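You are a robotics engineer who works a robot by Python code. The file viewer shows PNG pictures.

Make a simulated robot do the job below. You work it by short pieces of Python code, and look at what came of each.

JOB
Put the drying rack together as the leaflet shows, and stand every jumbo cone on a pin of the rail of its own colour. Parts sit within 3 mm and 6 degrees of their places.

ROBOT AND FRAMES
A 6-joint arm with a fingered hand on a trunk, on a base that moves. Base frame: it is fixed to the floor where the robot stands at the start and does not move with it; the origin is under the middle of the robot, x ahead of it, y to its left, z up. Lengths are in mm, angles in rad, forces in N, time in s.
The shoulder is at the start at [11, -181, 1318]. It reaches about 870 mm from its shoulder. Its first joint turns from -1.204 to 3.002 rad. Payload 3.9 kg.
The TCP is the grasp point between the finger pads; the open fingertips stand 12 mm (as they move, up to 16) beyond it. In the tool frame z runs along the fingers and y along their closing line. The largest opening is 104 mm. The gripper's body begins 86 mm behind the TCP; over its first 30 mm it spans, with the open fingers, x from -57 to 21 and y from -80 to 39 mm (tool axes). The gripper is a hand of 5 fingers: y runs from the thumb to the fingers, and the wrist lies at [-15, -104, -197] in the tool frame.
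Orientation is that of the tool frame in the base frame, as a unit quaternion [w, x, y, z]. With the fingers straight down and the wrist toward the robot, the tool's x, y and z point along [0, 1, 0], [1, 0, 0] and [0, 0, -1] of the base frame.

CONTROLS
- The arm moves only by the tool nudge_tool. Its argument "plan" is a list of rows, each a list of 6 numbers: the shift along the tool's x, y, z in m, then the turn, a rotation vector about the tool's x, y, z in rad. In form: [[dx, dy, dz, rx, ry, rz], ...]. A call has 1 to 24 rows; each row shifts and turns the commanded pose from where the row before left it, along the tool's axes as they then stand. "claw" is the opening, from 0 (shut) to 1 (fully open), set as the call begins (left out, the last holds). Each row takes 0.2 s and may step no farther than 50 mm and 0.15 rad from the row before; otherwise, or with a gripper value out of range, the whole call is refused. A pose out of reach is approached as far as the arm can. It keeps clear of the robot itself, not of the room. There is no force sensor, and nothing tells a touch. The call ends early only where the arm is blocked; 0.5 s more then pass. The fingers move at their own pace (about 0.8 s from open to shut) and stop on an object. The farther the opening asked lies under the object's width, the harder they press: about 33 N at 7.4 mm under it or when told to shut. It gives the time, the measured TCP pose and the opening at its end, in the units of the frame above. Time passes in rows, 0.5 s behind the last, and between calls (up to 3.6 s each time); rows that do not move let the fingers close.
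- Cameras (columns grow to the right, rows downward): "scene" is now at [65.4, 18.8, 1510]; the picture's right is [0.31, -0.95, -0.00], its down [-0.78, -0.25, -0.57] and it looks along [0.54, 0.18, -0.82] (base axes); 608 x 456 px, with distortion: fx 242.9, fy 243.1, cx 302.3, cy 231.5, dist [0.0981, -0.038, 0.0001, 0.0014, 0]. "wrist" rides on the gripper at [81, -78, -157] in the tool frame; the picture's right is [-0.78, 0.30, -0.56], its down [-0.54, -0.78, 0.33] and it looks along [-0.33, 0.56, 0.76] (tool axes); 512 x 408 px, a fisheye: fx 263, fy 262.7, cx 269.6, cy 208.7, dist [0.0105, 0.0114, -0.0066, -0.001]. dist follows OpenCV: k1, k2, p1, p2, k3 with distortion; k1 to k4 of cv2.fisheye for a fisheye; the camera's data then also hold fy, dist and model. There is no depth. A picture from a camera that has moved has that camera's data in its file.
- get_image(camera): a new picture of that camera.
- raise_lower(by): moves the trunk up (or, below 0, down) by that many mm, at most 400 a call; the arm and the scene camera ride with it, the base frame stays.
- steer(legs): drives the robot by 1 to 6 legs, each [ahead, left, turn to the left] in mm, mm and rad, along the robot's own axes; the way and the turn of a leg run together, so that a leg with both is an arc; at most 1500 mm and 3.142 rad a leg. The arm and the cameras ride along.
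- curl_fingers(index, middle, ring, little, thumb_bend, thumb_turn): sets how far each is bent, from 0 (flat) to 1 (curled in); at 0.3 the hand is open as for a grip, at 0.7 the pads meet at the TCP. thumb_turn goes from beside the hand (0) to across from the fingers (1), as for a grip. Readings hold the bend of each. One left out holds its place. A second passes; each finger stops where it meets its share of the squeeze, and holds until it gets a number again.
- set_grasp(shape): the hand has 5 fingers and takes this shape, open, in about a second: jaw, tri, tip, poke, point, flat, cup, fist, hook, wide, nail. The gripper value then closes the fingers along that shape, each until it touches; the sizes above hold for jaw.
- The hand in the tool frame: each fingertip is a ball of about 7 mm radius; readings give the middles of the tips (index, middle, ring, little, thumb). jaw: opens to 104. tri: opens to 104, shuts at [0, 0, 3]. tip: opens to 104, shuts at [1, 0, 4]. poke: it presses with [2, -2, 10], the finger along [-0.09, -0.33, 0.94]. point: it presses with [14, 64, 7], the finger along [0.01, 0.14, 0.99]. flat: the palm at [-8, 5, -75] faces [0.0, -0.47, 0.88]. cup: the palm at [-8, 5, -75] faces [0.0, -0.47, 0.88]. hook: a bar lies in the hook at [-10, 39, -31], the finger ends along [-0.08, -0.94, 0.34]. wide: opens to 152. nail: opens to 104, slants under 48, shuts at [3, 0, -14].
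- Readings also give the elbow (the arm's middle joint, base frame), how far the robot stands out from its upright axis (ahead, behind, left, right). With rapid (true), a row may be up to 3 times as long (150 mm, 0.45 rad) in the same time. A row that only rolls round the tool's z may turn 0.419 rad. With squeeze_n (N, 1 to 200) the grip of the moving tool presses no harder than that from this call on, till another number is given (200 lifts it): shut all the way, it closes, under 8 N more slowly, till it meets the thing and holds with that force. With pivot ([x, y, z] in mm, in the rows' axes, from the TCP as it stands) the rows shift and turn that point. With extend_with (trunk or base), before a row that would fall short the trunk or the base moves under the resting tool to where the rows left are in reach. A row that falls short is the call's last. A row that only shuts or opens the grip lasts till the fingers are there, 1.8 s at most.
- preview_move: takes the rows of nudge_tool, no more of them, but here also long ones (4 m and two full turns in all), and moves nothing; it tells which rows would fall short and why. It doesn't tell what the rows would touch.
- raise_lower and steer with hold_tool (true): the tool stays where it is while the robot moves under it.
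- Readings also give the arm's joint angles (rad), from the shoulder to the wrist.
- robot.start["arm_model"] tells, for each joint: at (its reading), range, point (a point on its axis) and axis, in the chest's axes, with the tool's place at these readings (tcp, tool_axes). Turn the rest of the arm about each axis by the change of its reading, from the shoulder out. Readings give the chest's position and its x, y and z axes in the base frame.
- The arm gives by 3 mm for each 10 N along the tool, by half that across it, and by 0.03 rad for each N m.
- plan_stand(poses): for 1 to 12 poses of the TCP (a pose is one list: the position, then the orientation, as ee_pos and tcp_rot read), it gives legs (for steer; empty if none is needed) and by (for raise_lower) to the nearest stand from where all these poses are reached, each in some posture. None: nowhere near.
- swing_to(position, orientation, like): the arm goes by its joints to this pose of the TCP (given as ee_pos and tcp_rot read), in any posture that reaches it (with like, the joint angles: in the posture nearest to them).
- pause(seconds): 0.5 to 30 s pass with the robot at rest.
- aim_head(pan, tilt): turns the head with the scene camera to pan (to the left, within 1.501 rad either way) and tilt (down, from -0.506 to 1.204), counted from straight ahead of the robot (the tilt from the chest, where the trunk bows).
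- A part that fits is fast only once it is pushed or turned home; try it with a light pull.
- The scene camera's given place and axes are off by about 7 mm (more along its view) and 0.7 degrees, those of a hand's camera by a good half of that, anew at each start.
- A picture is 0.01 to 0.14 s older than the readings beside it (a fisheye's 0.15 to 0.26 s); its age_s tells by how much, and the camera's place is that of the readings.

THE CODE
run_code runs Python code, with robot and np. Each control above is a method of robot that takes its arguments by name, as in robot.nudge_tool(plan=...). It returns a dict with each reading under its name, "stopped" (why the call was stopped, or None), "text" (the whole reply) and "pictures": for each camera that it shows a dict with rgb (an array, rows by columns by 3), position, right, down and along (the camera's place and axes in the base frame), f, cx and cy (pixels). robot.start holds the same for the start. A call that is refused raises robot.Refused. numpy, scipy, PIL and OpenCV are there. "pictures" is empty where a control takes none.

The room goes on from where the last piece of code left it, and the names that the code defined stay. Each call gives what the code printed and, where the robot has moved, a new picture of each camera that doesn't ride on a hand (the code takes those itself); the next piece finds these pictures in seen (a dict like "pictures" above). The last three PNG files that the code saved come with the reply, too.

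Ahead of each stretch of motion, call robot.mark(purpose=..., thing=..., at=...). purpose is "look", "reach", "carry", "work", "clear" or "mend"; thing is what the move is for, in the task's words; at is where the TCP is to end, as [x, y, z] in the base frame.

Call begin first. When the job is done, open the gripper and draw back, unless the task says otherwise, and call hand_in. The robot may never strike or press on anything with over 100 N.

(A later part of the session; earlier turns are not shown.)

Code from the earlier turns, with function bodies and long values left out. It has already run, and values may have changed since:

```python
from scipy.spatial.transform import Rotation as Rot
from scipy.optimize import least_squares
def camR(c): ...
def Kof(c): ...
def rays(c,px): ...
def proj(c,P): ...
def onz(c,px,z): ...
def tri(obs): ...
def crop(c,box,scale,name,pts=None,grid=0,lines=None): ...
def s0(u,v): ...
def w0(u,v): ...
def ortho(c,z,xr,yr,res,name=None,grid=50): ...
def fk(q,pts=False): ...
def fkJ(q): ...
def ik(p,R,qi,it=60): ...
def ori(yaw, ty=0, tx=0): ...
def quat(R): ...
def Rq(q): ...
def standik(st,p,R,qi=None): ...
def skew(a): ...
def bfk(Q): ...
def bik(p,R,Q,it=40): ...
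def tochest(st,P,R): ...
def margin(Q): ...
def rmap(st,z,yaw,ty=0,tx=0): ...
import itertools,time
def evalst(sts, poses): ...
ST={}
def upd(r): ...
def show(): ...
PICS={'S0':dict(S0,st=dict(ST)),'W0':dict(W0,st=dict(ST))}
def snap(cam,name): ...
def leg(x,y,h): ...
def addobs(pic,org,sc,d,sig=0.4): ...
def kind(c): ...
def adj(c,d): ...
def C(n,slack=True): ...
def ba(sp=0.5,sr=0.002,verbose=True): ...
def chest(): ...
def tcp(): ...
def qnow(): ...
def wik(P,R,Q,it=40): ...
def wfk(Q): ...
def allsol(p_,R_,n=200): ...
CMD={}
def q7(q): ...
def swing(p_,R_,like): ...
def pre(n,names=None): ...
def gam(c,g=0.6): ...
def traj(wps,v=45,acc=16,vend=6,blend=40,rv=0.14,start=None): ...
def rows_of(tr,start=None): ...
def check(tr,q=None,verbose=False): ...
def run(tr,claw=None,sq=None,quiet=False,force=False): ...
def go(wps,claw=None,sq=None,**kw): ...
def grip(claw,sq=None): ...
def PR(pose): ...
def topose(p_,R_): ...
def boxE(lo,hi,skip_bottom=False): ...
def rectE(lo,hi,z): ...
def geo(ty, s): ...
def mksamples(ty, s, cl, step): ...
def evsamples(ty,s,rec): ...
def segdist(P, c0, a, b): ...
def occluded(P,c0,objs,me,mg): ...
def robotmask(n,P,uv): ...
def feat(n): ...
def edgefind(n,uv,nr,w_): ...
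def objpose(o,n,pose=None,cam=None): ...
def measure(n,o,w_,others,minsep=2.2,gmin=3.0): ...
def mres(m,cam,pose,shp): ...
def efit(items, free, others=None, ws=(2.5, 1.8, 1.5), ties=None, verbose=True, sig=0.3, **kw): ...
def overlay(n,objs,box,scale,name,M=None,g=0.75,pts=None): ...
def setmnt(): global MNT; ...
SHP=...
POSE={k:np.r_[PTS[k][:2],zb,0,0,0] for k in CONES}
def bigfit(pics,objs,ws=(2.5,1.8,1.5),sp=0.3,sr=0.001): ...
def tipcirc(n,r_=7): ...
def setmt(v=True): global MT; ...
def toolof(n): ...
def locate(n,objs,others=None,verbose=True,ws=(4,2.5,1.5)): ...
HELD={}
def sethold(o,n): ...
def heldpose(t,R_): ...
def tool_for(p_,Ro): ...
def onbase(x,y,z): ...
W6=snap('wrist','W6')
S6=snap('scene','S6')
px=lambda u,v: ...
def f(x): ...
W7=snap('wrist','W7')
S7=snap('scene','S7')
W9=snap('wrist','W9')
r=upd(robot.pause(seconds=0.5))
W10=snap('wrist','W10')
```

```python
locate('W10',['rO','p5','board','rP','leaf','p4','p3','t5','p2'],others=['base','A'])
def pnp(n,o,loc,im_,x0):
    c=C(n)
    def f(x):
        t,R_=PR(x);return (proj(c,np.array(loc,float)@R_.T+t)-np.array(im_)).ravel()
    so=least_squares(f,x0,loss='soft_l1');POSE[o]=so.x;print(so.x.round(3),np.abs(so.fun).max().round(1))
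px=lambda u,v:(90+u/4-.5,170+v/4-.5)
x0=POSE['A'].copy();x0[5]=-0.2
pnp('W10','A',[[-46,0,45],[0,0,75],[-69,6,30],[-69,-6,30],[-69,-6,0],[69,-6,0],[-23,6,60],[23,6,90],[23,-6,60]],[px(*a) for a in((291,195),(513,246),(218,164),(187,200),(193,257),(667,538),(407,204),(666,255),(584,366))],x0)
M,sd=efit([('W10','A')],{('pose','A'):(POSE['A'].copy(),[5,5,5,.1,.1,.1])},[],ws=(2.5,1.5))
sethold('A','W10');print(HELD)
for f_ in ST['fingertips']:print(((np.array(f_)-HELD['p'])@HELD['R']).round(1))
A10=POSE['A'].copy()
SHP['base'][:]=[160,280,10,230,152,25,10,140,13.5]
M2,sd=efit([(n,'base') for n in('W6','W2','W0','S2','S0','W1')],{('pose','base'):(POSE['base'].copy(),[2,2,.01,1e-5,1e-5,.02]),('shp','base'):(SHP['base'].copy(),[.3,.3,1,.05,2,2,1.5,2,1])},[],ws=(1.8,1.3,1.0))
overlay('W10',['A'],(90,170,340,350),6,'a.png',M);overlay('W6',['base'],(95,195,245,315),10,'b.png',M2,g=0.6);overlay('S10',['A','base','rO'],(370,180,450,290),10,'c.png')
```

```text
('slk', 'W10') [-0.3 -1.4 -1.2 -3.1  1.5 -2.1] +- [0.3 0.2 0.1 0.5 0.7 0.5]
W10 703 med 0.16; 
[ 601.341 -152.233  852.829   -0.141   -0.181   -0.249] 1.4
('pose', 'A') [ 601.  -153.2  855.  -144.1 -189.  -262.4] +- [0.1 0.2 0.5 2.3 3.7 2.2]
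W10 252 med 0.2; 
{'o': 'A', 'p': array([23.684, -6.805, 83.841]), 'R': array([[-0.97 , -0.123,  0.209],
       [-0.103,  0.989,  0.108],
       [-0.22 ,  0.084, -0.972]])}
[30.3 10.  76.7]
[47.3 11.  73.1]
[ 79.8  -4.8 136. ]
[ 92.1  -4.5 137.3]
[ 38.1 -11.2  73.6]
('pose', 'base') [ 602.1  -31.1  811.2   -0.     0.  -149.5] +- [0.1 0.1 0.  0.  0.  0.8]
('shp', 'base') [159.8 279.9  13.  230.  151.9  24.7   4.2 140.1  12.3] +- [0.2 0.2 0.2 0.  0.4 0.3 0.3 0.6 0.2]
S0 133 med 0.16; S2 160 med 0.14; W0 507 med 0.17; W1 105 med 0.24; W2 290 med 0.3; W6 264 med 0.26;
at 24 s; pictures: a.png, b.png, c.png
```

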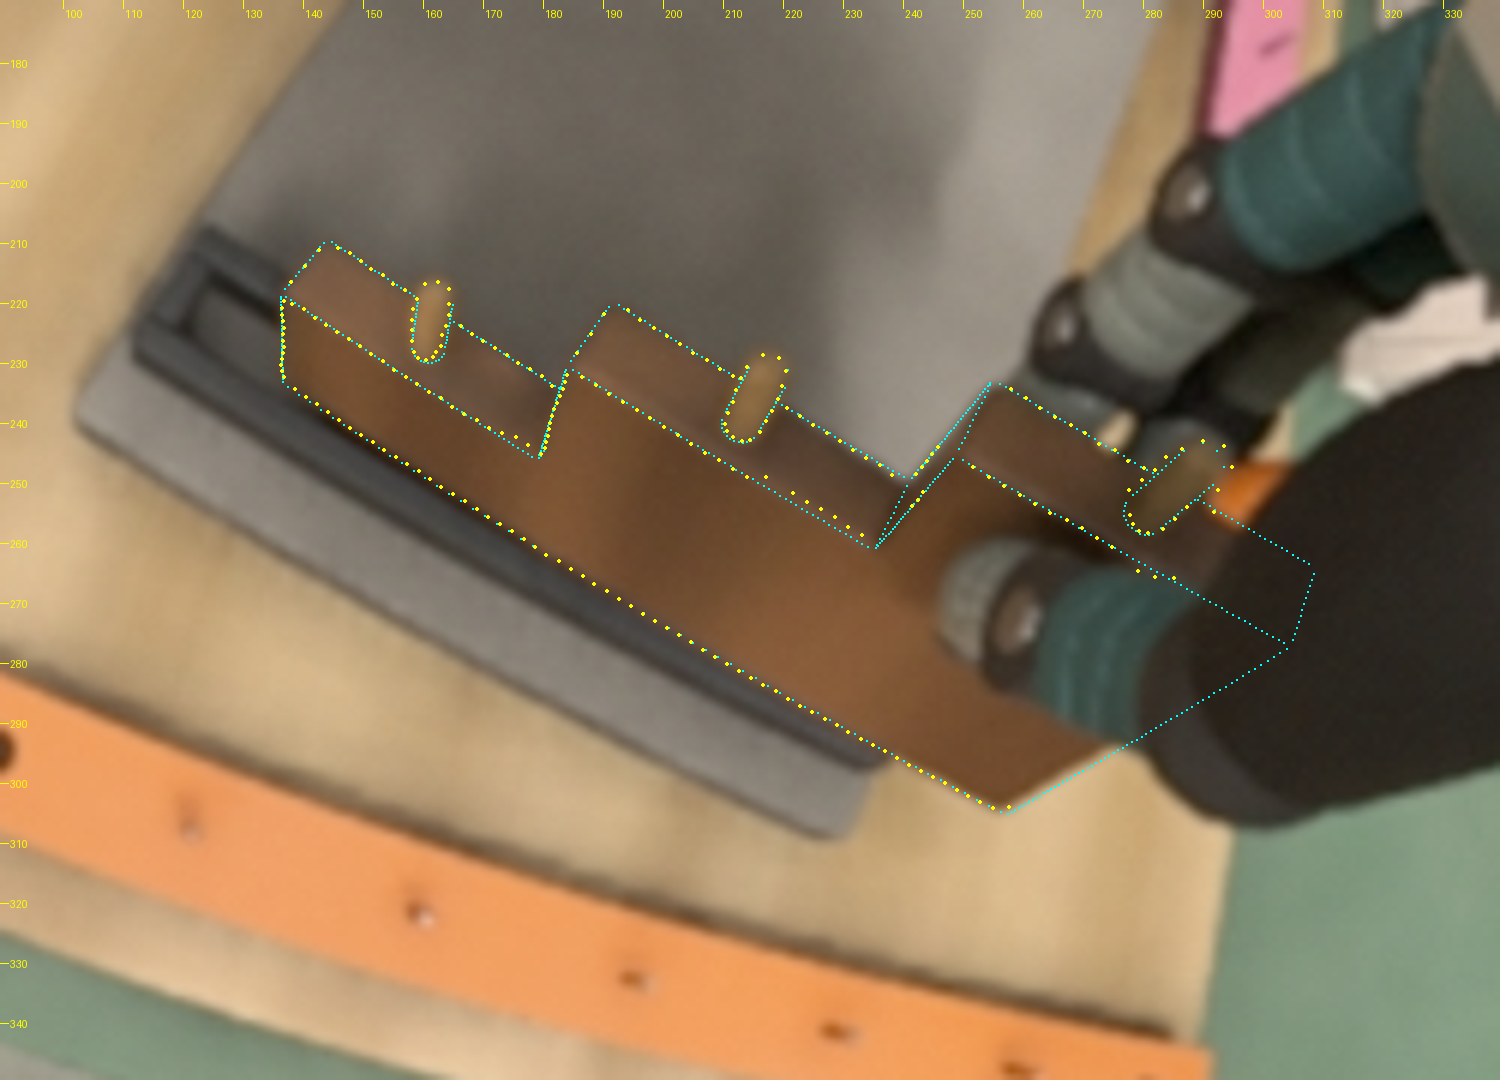

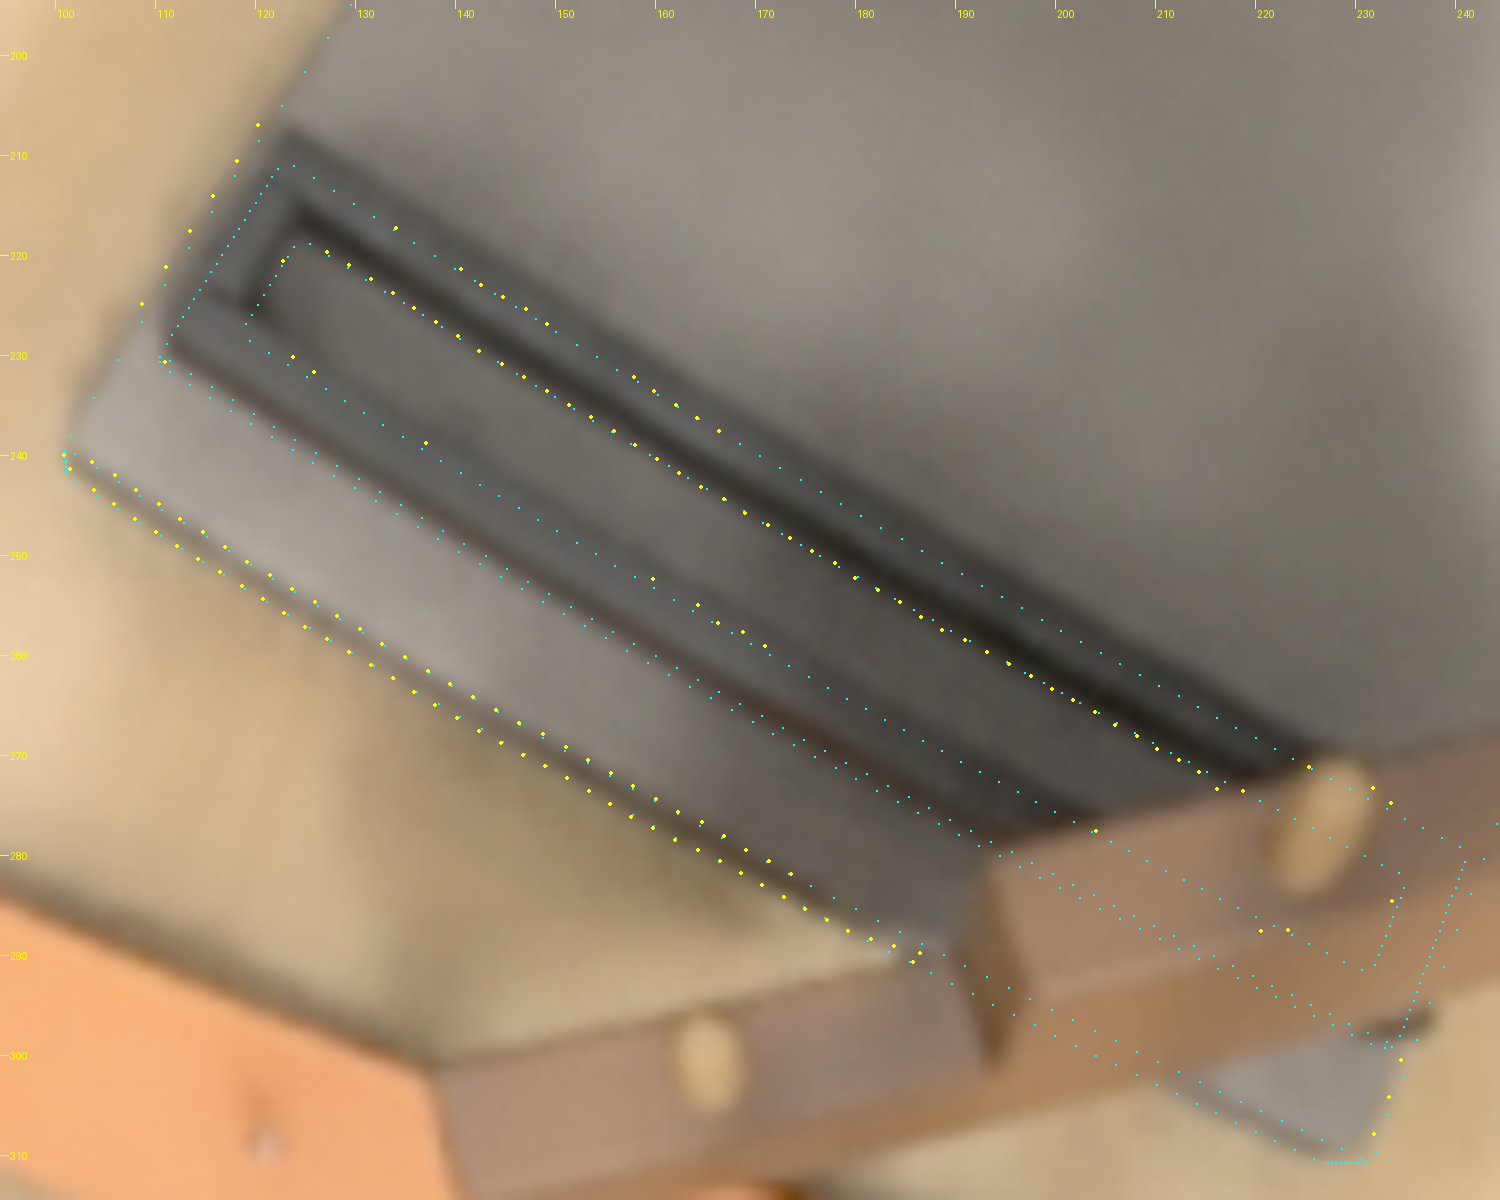

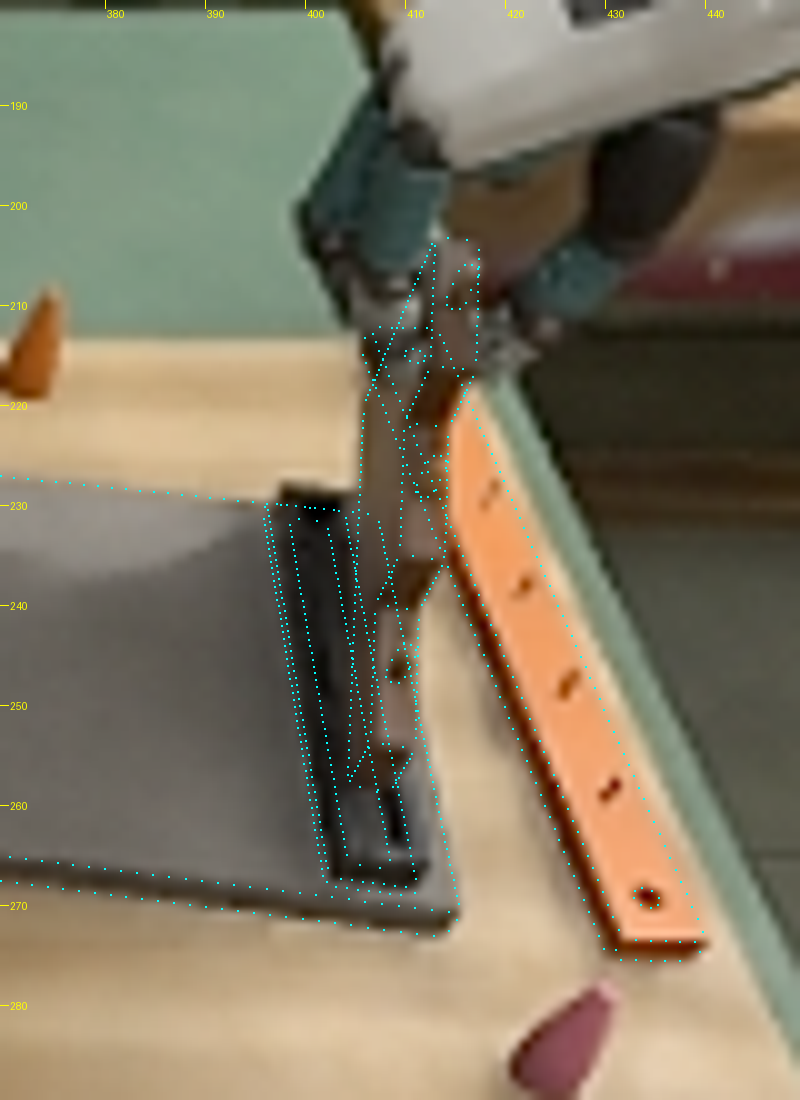

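```python
def pk(org,sc,u,v): return np.array([org[0]+u/sc-.5,org[1]+v/sc-.5])
picks=[('W6',pk((95,195),10,290,125),(-1,-1,1,'o')),('W6',pk((95,195),10,160,320),(-1,-1,-1,'o')),('W6',pk((95,195),10,297,203),(-1,-1,1,'i')),('W6',pk((95,195),10,1437,1015),(1,-1,-1,'o')),
('W2',pk((100,200),11,172,262),(-1,1,1,'o')),('W2',pk((100,200),11,1298,390),(1,1,1,'o')),('W2',pk((100,200),11,1302,548),(1,1,-1,'o')),('W2',pk((100,200),11,205,318),(-1,1,1,'i')),('W2',pk((100,200),11,1262,432),(1,1,1,'i')),('W2',pk((100,200),11,1262,512),(1,1,-1,'i')),
('S2',pk((285,200),8,904,226),(1,-1,1,'o')),('S2',pk((285,200),8,965,231),(1,-1,-1,'o')),('S2',pk((285,200),8,1021,531),(-1,-1,-1,'o'))]
def f(x):
    t,R_=PR([x[0],x[1],POSE['base'][2],0,0,x[2]]);r=[]
    for n,uv,(a,b,c_,k) in picks:
        L,W=(x[4],x[5]) if k=='o' else (x[6],x[7]);r.append(proj(C(n),t+R_@[a*L/2,b*115+c_*W/2,x[3]])[0]-uv)
    return np.r_[np.ravel(r),(x[2]+0.1497)*300]
so=least_squares(f,[602,-31,-.15,22,152,25,140,13]);print(so.x,np.abs(so.fun).max())
x=so.x;POSE['base'][[0,1,5]]=x[:3];SHP['base'][:]=[160,280,10,230,x[4],x[5],x[3]-10,x[6],x[7]]
M2,sd=efit([(n,'base') for n in('W6','W2','W0','S2','S0','W1')],{('pose','base'):(POSE['base'].copy(),[2,2,.01,1e-5,1e-5,.02]),('shp','base'):(SHP['base'].copy(),[.3,.3,.5,.05,1,1,.5,1,1])},[],ws=(1.2,1.0))
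overlay('W6',['base'],(95,195,245,315),10,'b.png',M2,g=0.6);overlay('W2',['base'],(100,200,240,270),10,'a.png',M2,g=0.6)
```

```text
[601.132 -31.21   -0.15   29.256 149.749  22.695 139.394  10.874] 1.2821025054381607
('pose', 'base') [ 601.6  -31.2  811.2   -0.     0.  -151.1] +- [0.1 0.1 0.  0.  0.  0.7]
('shp', 'base') [160.  280.2  11.7 230.  150.2  23.5  17.3 139.6  12. ] +- [0.2 0.2 0.2 0.  0.2 0.2 0.3 0.5 0.2]
S0 72 med 0.27; S2 112 med 0.3; W0 514 med 0.46; W1 92 med 0.7; W2 482 med 0.29; W6 375 med 0.35;
at 24 s; pictures: b.png, a.png
```

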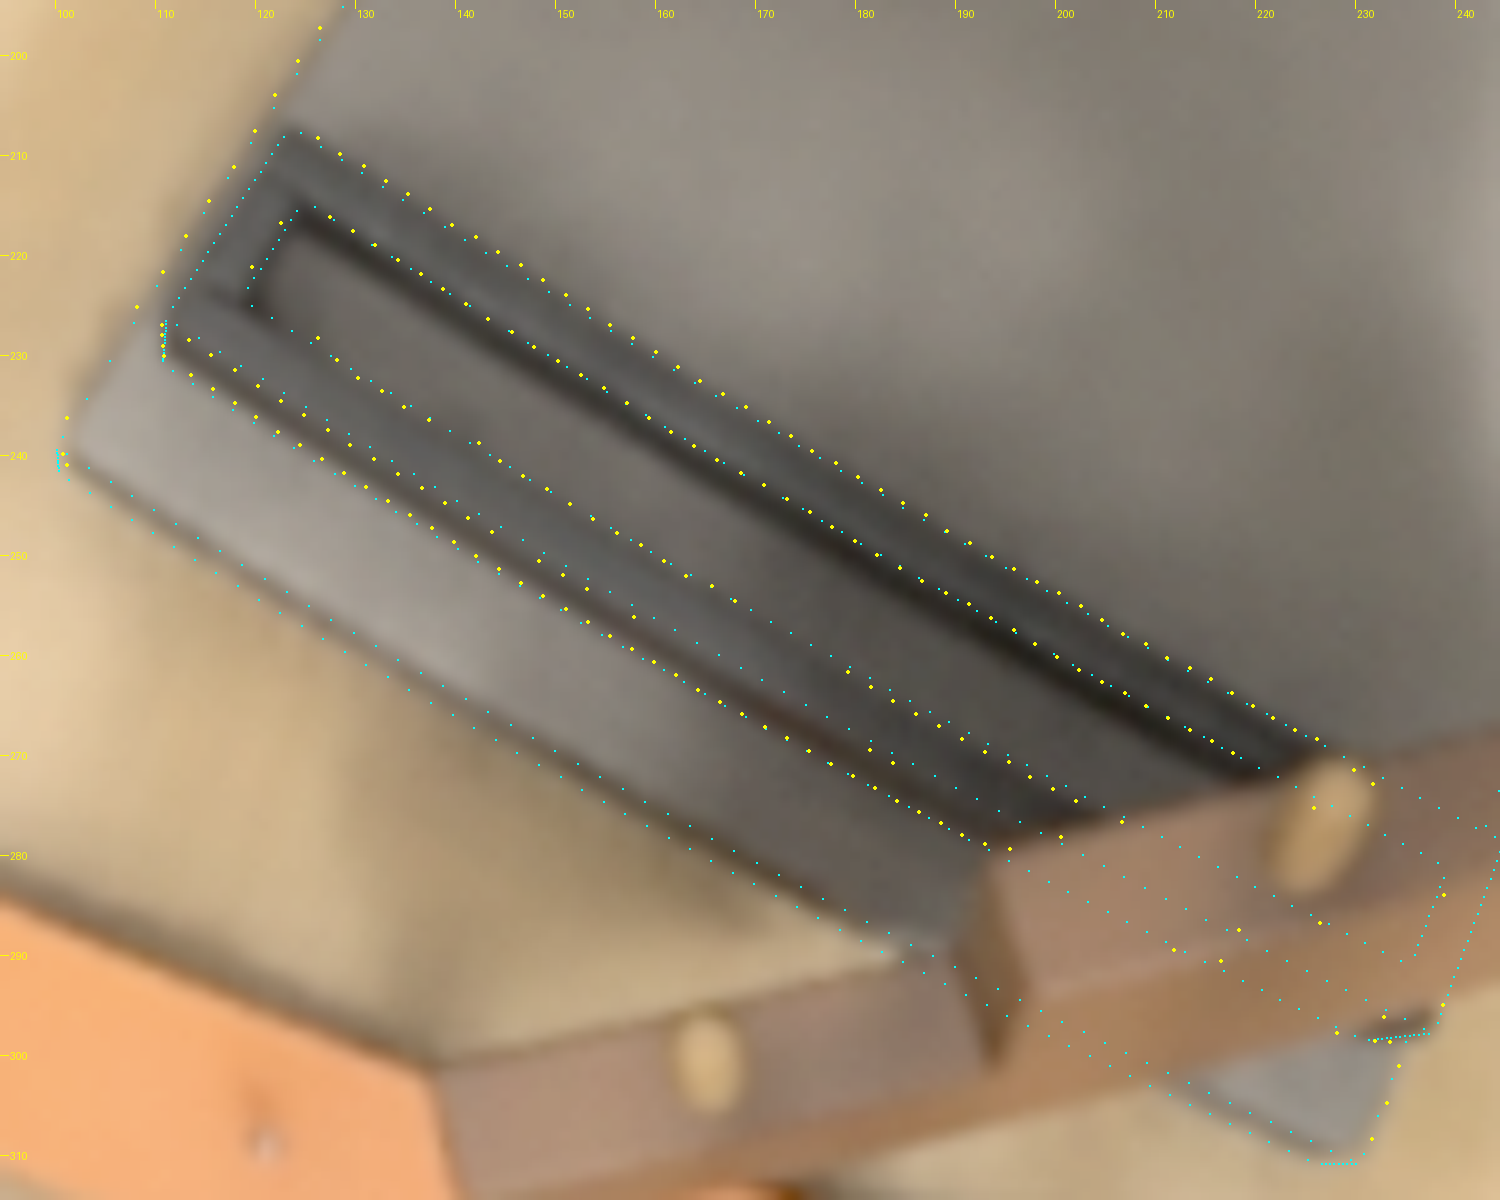

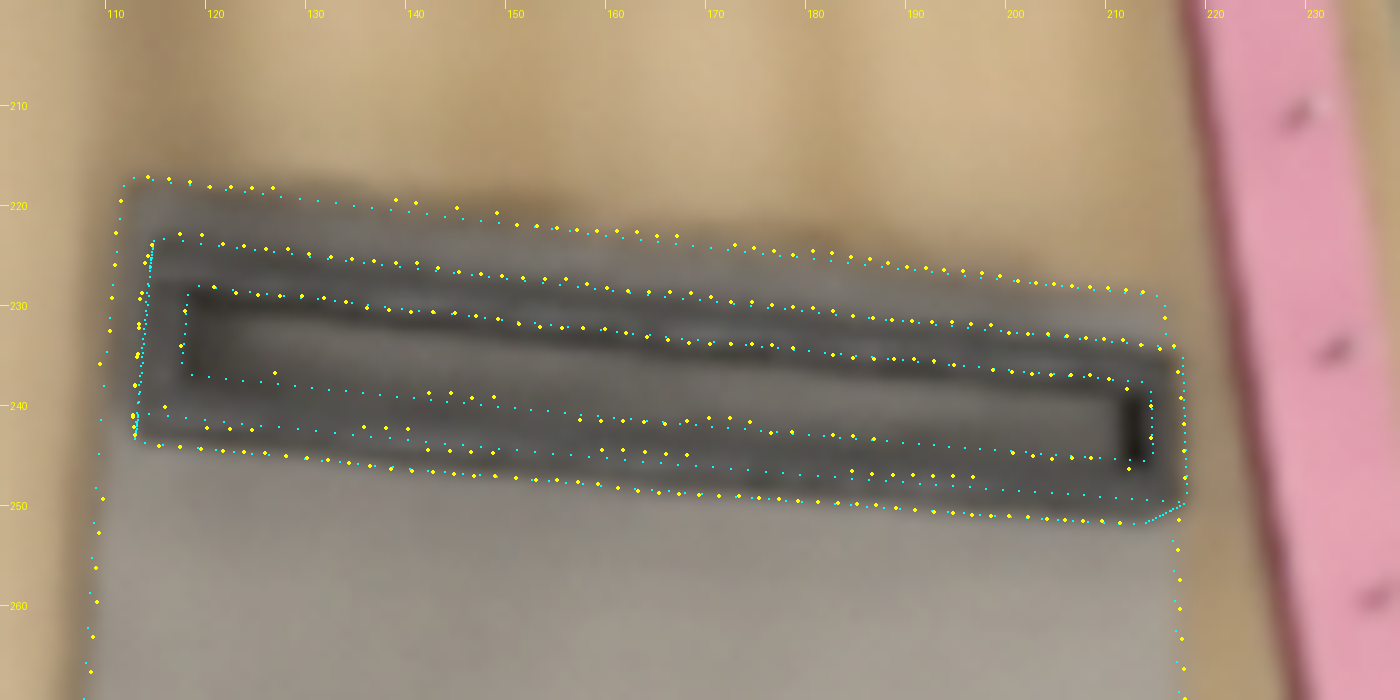

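```python
def cmd_for(p_,Ro,n):
    # commanded pose that brings the held thing from where picture n shows it to (p_,Ro)
    t,R_=toolof(n);tn,Rn=tool_for(p_,Ro);cp,cR=PICS[n].get('cmd',(CMD['p'],CMD['R']))
    return cp+(tn-t),Rn@R_.T@cR
_snap=snap
def snap(cam,name):
    c=_snap(cam,name);c['cmd']=(CMD['p'].copy(),CMD['R'].copy());return c
def inbase(o):
    t,R_=PR(POSE['base']);p_,Ro=PR(POSE[o]);x=topose((p_-t)@R_,R_.T@Ro);return np.r_[x[:3],np.degrees(x[3:])].round(2)
POSE['A']=A10;print(inbase('A'))
pT,RT=cmd_for(*onbase(0,-115,37),'W10');print(pT,RT)
tr=traj([(CMD['p']+[0,0,4],None),(pT,RT)],v=14,acc=5,vend=2,rv=0.06,blend=4);print(check(tr),len(tr))
robot.mark(purpose='carry',thing='first side',at=[float(v) for v in pT-[0,0,27]])
run(tr);print(ST['fingertips'])
W11=snap('wrist','W11');S11=snap('scene','S11')
NEAR=['rO','p5','board','rP','leaf','p4','p3','t5','p2','o5']
POSE['A']=heldpose(*toolof('W11'))
locate('W11',NEAR,others=['base','A'])
POSE['A']=heldpose(*toolof('W11'))
overlay('W11',['A','base'],(90,170,340,350),6,'a.png')
```

```text
[  17.77 -120.67   43.74   -6.53  -11.95   -6.38]
[ 624.611 -148.862  923.621] [[-0.978  0.05  -0.202]
 [ 0.026  0.992  0.121]
 [ 0.206  0.113 -0.972]]
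{'margin': -0.12, 'err': 30.4, 'step': 0.27, 'elbowz': 1140, 'q': array([ 1.15,  0.94,  0.21,  1.03, -1.97, -1.78])} 8
Traceback (most recent call last):
  File "code28", line 15, in <module>
    run(tr);print(ST['fingertips'])
    ~~~^^^^
  File "code14", line 37, in run
    if ck['err']>3 and not force: raise Exception('unreachable '+str(ck))
                                  ^^^^^^^^^^^^^^^^^^^^^^^^^^^^^^^^^^^^^^^
Exception: unreachable {'margin': -0.12, 'err': 30.4, 'step': 0.27, 'elbowz': 1140, 'q': array([ 1.15,  0.94,  0.21,  1.03, -1.97, -1.78])}
at 24 s; pictures: none, as the robot has not moved
```

```python
def tochest(st,P,R):
    x,y,h,cz=st;pitch=np.interp(cz,[1100,1245,1318],[0.033+0.055,0.033,0.005])
    Rz=Rot.from_euler('z',h).as_matrix();Rc=Rz@Rot.from_euler('y',pitch).as_matrix();pc=np.array([x,y,cz])+Rz@np.array([np.interp(cz,[1100,1245,1318],[-8,-20.5,-27]),-5.5,0])
    return (np.array(P,float)-pc)@Rc,Rc.T@R
PS=[('now',CMD['p'],[CMD['R']]),('tilt',pT,[RT]),('tiltlow',pT-[0,0,30],[RT]),('B',[560,496,880],[ori(90)]),('Bup',[560,496,970],[ori(90)]),('slotL',[650,76,900],[ori(81.4)]),('slotLt',[650,76,900],[RT])]
sts=list(itertools.product([0,20,40,60,80],[160,195],[0.35,0.45,0.5,0.55,0.6],[1245,1290]))
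M_,O=evalst(sts,PS);print([n for n,_,_ in PS])
for sel in(slice(0,3),slice(0,7)):
    for i in np.argsort(-M_[:,sel].min(1))[:8]: print(sts[i],M_[i].round(2))
    print()
```

```text
['now', 'tilt', 'tiltlow', 'B', 'Bup', 'slotL', 'slotLt']
(80, 160, 0.45, 1290) [ 0.7   0.32  0.31 -0.46 -0.62  0.48  0.34]
(60, 160, 0.5, 1290) [0.6  0.3  0.29 0.04 0.   0.53 0.36]
(40, 160, 0.55, 1290) [0.52 0.26 0.25 0.12 0.09 0.58 0.38]
(80, 195, 0.45, 1290) [ 0.62  0.24  0.23 -0.35 -0.5   0.54  0.34]
(60, 160, 0.45, 1245) [ 0.68  0.23  0.23 -0.42 -0.53  0.41  0.27]
(60, 160, 0.45, 1290) [ 0.77  0.22  0.23 -0.31 -0.46  0.46  0.31]
(40, 160, 0.5, 1245) [0.57 0.2  0.21 0.05 0.03 0.46 0.29]
(40, 160, 0.5, 1290) [0.77 0.2  0.2  0.07 0.04 0.51 0.33]

(20, 160, 0.55, 1245) [0.49 0.16 0.17 0.13 0.11 0.5  0.31]
(40, 160, 0.55, 1290) [0.52 0.26 0.25 0.12 0.09 0.58 0.38]
(20, 160, 0.5, 1245) [0.66 0.1  0.13 0.09 0.07 0.43 0.26]
(40, 195, 0.5, 1245) [0.56 0.11 0.11 0.08 0.06 0.51 0.29]
(40, 160, 0.5, 1290) [0.77 0.2  0.2  0.07 0.04 0.51 0.33]
(60, 195, 0.5, 1290) [0.56 0.2  0.19 0.07 0.03 0.59 0.36]
(40, 160, 0.5, 1245) [0.57 0.2  0.21 0.05 0.03 0.46 0.29]
(20, 160, 0.45, 1245) [0.5  0.07 0.06 0.04 0.02 0.37 0.23]
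at 24 s; pictures: none, as the robot has not moved
```

```python
robot.mark(purpose='carry',thing='first side',at=[float(v) for v in pT-[0,0,27]])
go([(CMD['p']+[0,0,8],None)],v=8,acc=5,vend=3)
r=upd(robot.steer(legs=[leg(36,160,0.547)],hold_tool=True));show();print(r['fingertips'],(tcp()[0]-CMD['p']).round(1),Rot.from_matrix(tcp()[1]@CMD['R'].T).as_rotvec()*1e3)
tr=traj([(pT,RT)],v=14,acc=5,vend=2,rv=0.06);print(check(tr),len(tr))
run(tr);print(ST['fingertips'])
W11=snap('wrist','W11');S11=snap('scene','S11')
NEAR=['rO','p5','board','rP','leaf','p4','p3','t5','p2','o5']
POSE['A']=heldpose(*toolof('W11'))
locate('W11',NEAR,others=['base','A'])
POSE['A']=heldpose(*toolof('W11'))
overlay('W11',['A','base'],(90,170,340,350),6,'a.png')
```

```text
t 25.0 rows 2 cmd [ 625.4 -150.   944.8] d [0.6 0.6 1.2] dr [-4.  2.  2.] w 6.9 m 0.55
t 26.6 tcp [626.4, -149.9, 945.2] q [-0.001, 0.074, 0.997, -0.001] w 6.3 base [21.6, 177.5, 0.539] chest [3.9, 159.6, 1246.7] J [-0.208  1.593  1.272  2.309 -1.166 -1.395]
[[7.6, 7.7, 3.8], [-8.2, 8.7, 4.6], [-24.8, -5.0, -66.3], [-36.5, -5.9, -70.2], [0.7, -14.5, 2.5]] [1.  0.1 0.4] [-1.845  2.145  1.802]
{'margin': 0.1, 'err': 0.0, 'step': 0.17, 'elbowz': 1133, 'q': array([ 0.71,  1.05,  0.69,  1.51, -1.91, -1.48])} 7
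t 29.0 rows 7 cmd [ 624.6 -148.9  923.6] d [ 2.4 -0.1 -1.8] dr [-4.  4.  3.] w 6.2 m 0.1
[[8.9, 6.9, 2.7], [-8.2, 8.7, 4.6], [-24.8, -5.0, -66.3], [-36.5, -5.9, -70.2], [-0.5, -13.5, 3.6]]
('slk', 'W11') [-0.3 -1.  -0.5 -0.7  3.  -1.1] +- [0.3 0.2 0.1 0.5 0.6 0.5]
W11 640 med 0.23;
at 29 s; pictures: scene, a.png
```

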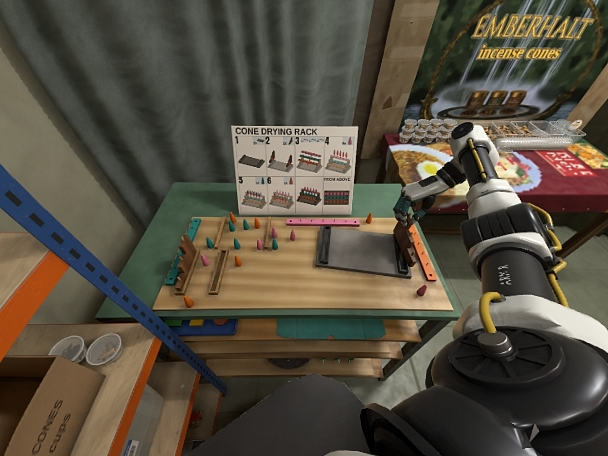

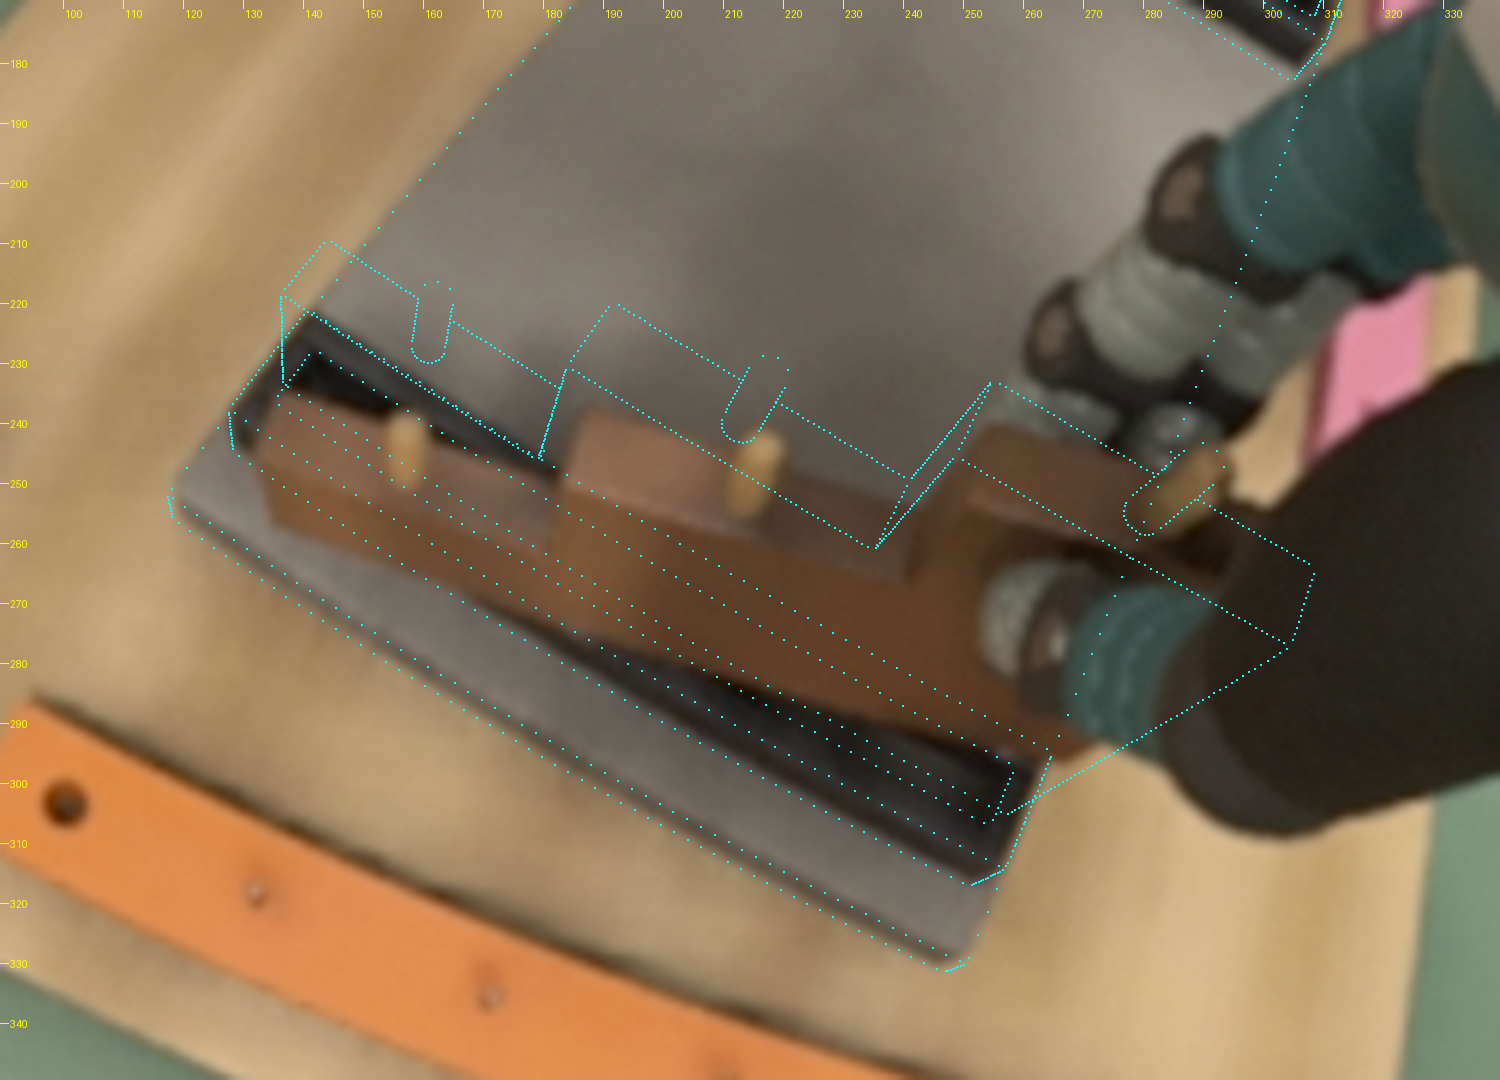

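```python
def refit(o,ns,sd=(8,8,5,.15,.15,.2),ws=(6,4,2.5,1.5),others=[],verbose=False,prior=None):
    M,s_=efit([(n,o) for n in ns],{('pose',o):(POSE[o].copy() if prior is None else prior,list(sd))},others,ws=ws,verbose=verbose)
    r_=np.concatenate([m['r'] for m in M]);return M,len(r_),round(float(np.median(np.abs(r_))),2)
x0=POSE['A'].copy();x0[5]+=0.2
pnp('W11','A',[[-46,0,45],[0,0,75],[-69,6,30],[-69,-6,30],[-69,-6,0],[69,-6,0],[-23,6,60],[23,6,90],[23,-6,60]],[px(*(np.array(a)*4/6)) for a in((408,425),(765,447),(281,392),(254,455),(276,525),(1055,762),(588,408),(992,424),(905,585))],x0)
print(refit('A',['W11'],ws=(2.5,1.5))[1:],inbase('A'))
r=upd(robot.pause(seconds=0.5));print(r['time'],r['fingertips'],r['grip_width'],(tcp()[0]-CMD['p']).round(1))
W12=snap('wrist','W12');locate('W12',NEAR,others=['base','A'])
M,a,b=refit('A',['W12']);print(a,b,inbase('A'))
overlay('W12',['A','base'],(90,170,340,350),6,'a.png',M)
```

```text
[ 591.317 -147.33   840.766    0.055   -0.031    0.093] 1.2
(244, 0.2) [   8.75 -118.04   33.34    3.73   -2.71   13.34]
29.5 [[8.9, 6.9, 2.7], [-8.2, 8.7, 4.6], [-24.8, -5.0, -66.3], [-36.5, -5.9, -70.2], [0.6, -13.1, 2.3]] 6.2 [ 2.3 -0.1 -1.8]
('slk', 'W12') [-0.4 -1.  -0.5 -0.8  3.  -1. ] +- [0.3 0.2 0.1 0.5 0.6 0.5]
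W12 642 med 0.24; 
243 0.21 [   8.2  -117.65   33.32    3.63   -2.61   12.46]
at 30 s; pictures: scene, a.png
```

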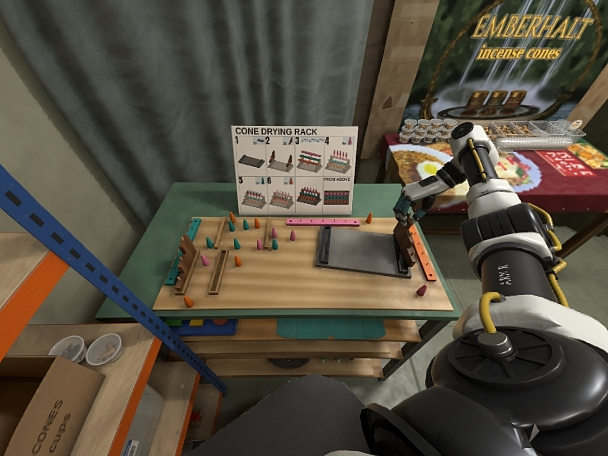

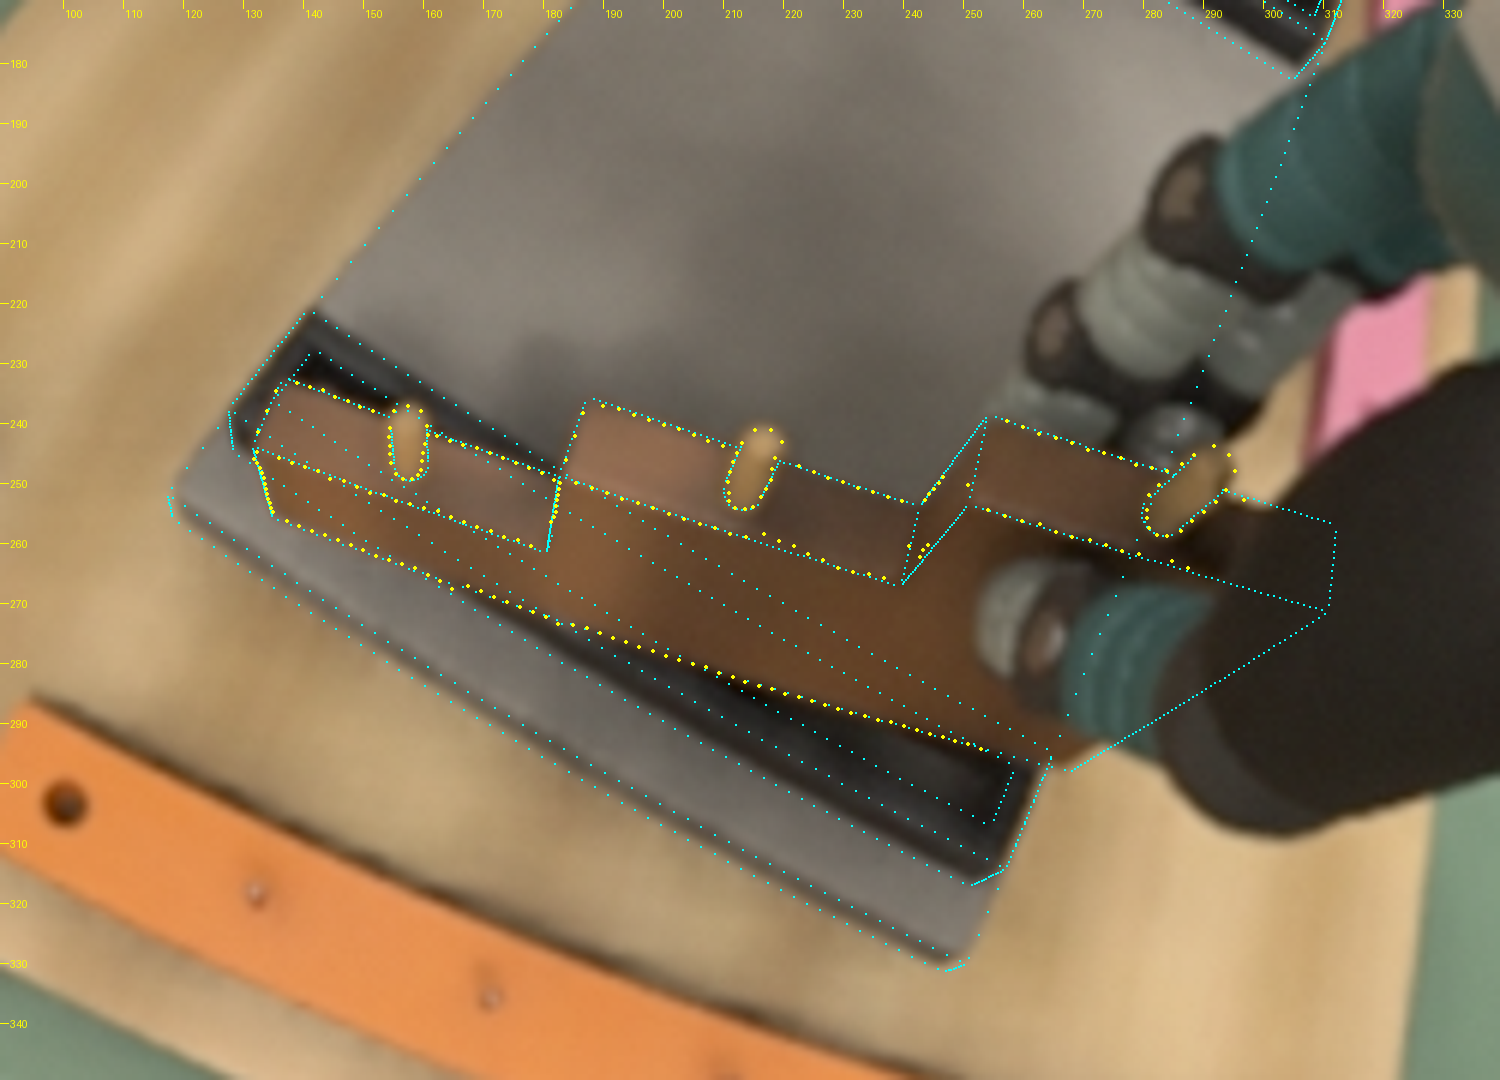

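```python
sethold('A','W12')
pT,RT=cmd_for(*onbase(0,-115,36),'W12');print(pT,RT[:,2])
tr=traj([(CMD['p']+[0,0,3],None),(pT,RT)],v=12,acc=5,vend=2,rv=0.06,blend=3);print(check(tr),len(tr))
run(tr);print(ST['fingertips'])
def look(o,name,near=None,oth=['base'],box=(90,170,340,350),objs=None,ws=(6,4,2.5,1.5)):
    snap('wrist',name);POSE[o]=heldpose(*toolof(name));locate(name,near or NEAR,others=list(oth)+[o],verbose=False)
    POSE[o]=heldpose(*toolof(name));M,a,b=refit(o,[name],ws=ws);sethold(o,name);print(name,'fit',a,b,'in base',inbase(o))
    overlay(name,objs or [o,'base'],box,1500/(box[2]-box[0]),'a.png',M)
look('A','W13')
```

```text
[ 621.397 -148.996  924.164] [-0.234  0.121 -0.965]
{'margin': 0.11, 'err': 0.0, 'step': 0.06, 'elbowz': 1134, 'q': array([ 0.38,  1.18,  0.96,  1.8 , -1.67, -1.17])} 7
t 32.0 rows 7 cmd [ 621.4 -149.   924.2] d [-0.6  0.3  0.1] dr [ 3.  1. -2.] w 6.7 m 0.11
[[9.3, 8.2, 3.7], [-8.8, 9.0, 2.6], [-24.8, -5.0, -66.3], [-36.5, -5.9, -70.2], [1.1, -13.4, 3.2]]
W13 fit 240 0.21 in base [  -0.46 -111.78   36.62    0.32   -1.67   -4.16]
at 32 s; pictures: scene, a.png
```

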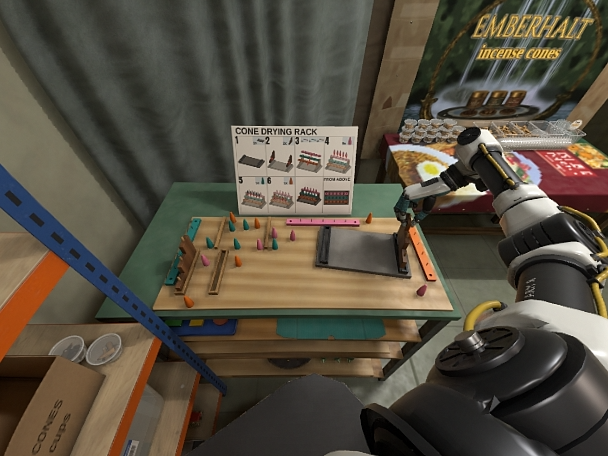

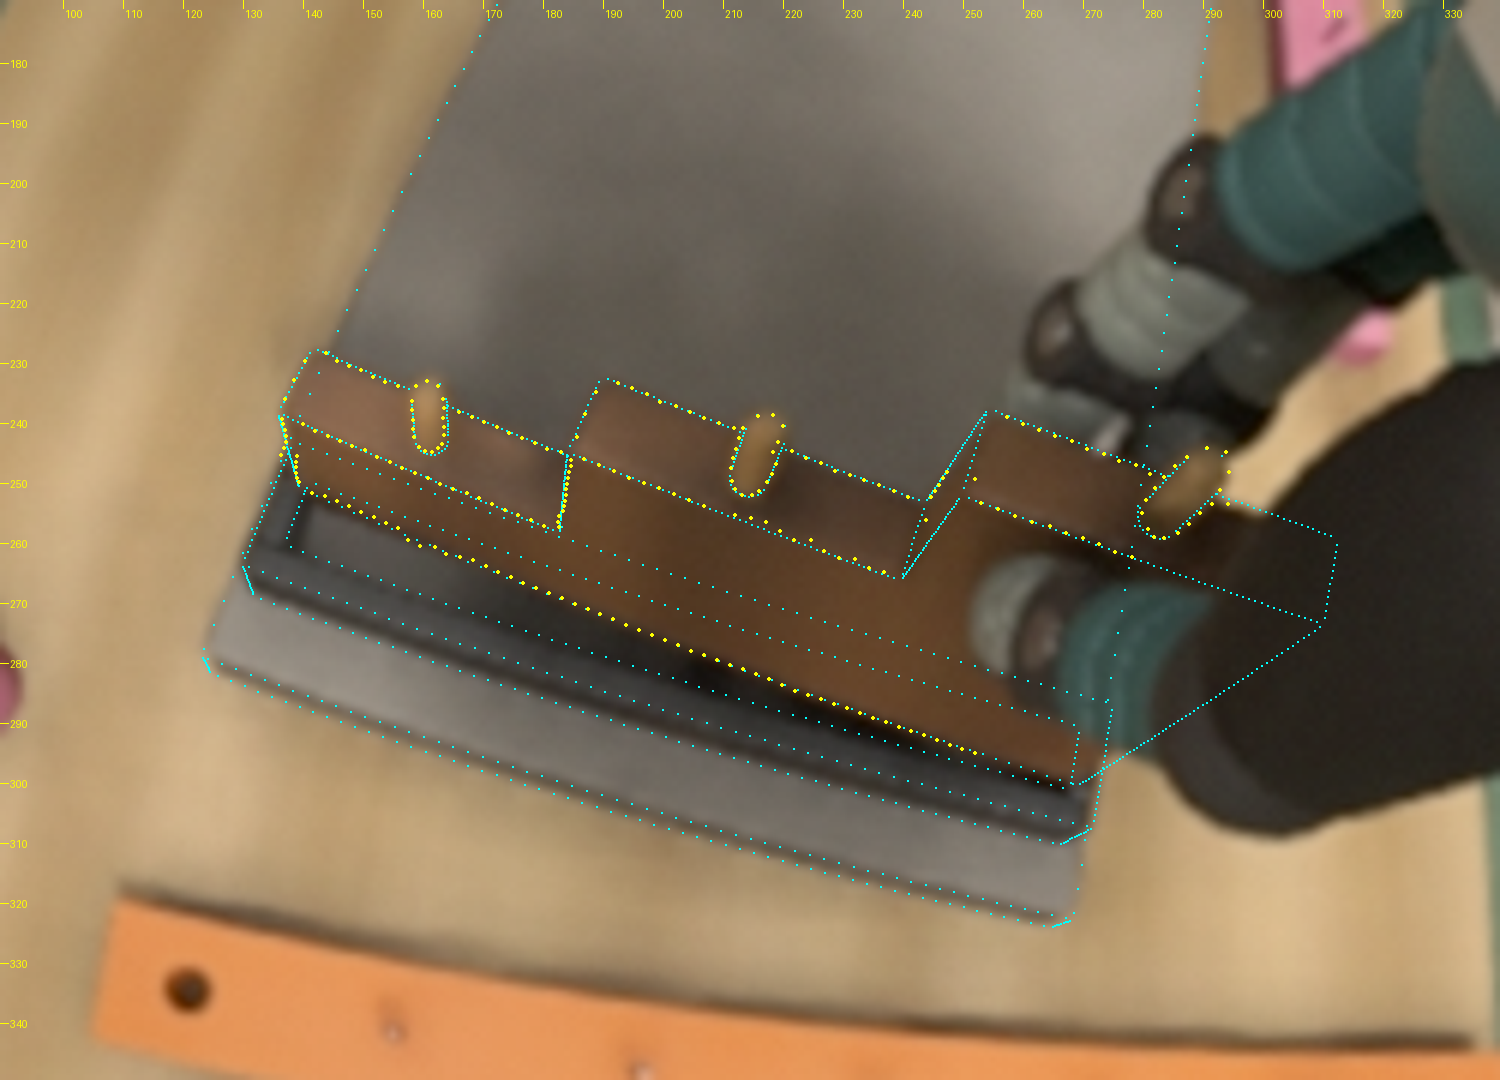

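```python
pT,RT=cmd_for(*onbase(0,-115,31),'W13');print(pT-CMD['p'])
go([(pT,RT)],v=5,acc=3,vend=1.5,rv=0.04);print(ST['fingertips'])
look('A','W14',ws=(4,2.5,1.5))
```

```text
[ 2.568 -0.382 -6.71 ]
t 33.3 rows 4 cmd [ 624.  -149.4  917.5] d [ 1.5 -0.7  0. ] dr [1. 6. 6.] w 6.7 m 0.18
[[9.3, 8.2, 3.7], [-8.8, 9.0, 2.6], [-24.8, -5.0, -66.3], [-36.5, -5.9, -70.2], [1.1, -13.4, 3.2]]
W14 fit 240 0.22 in base [   1.96 -114.72   30.74    0.29   -0.47    0.34]
at 33 s; pictures: scene, a.png
```

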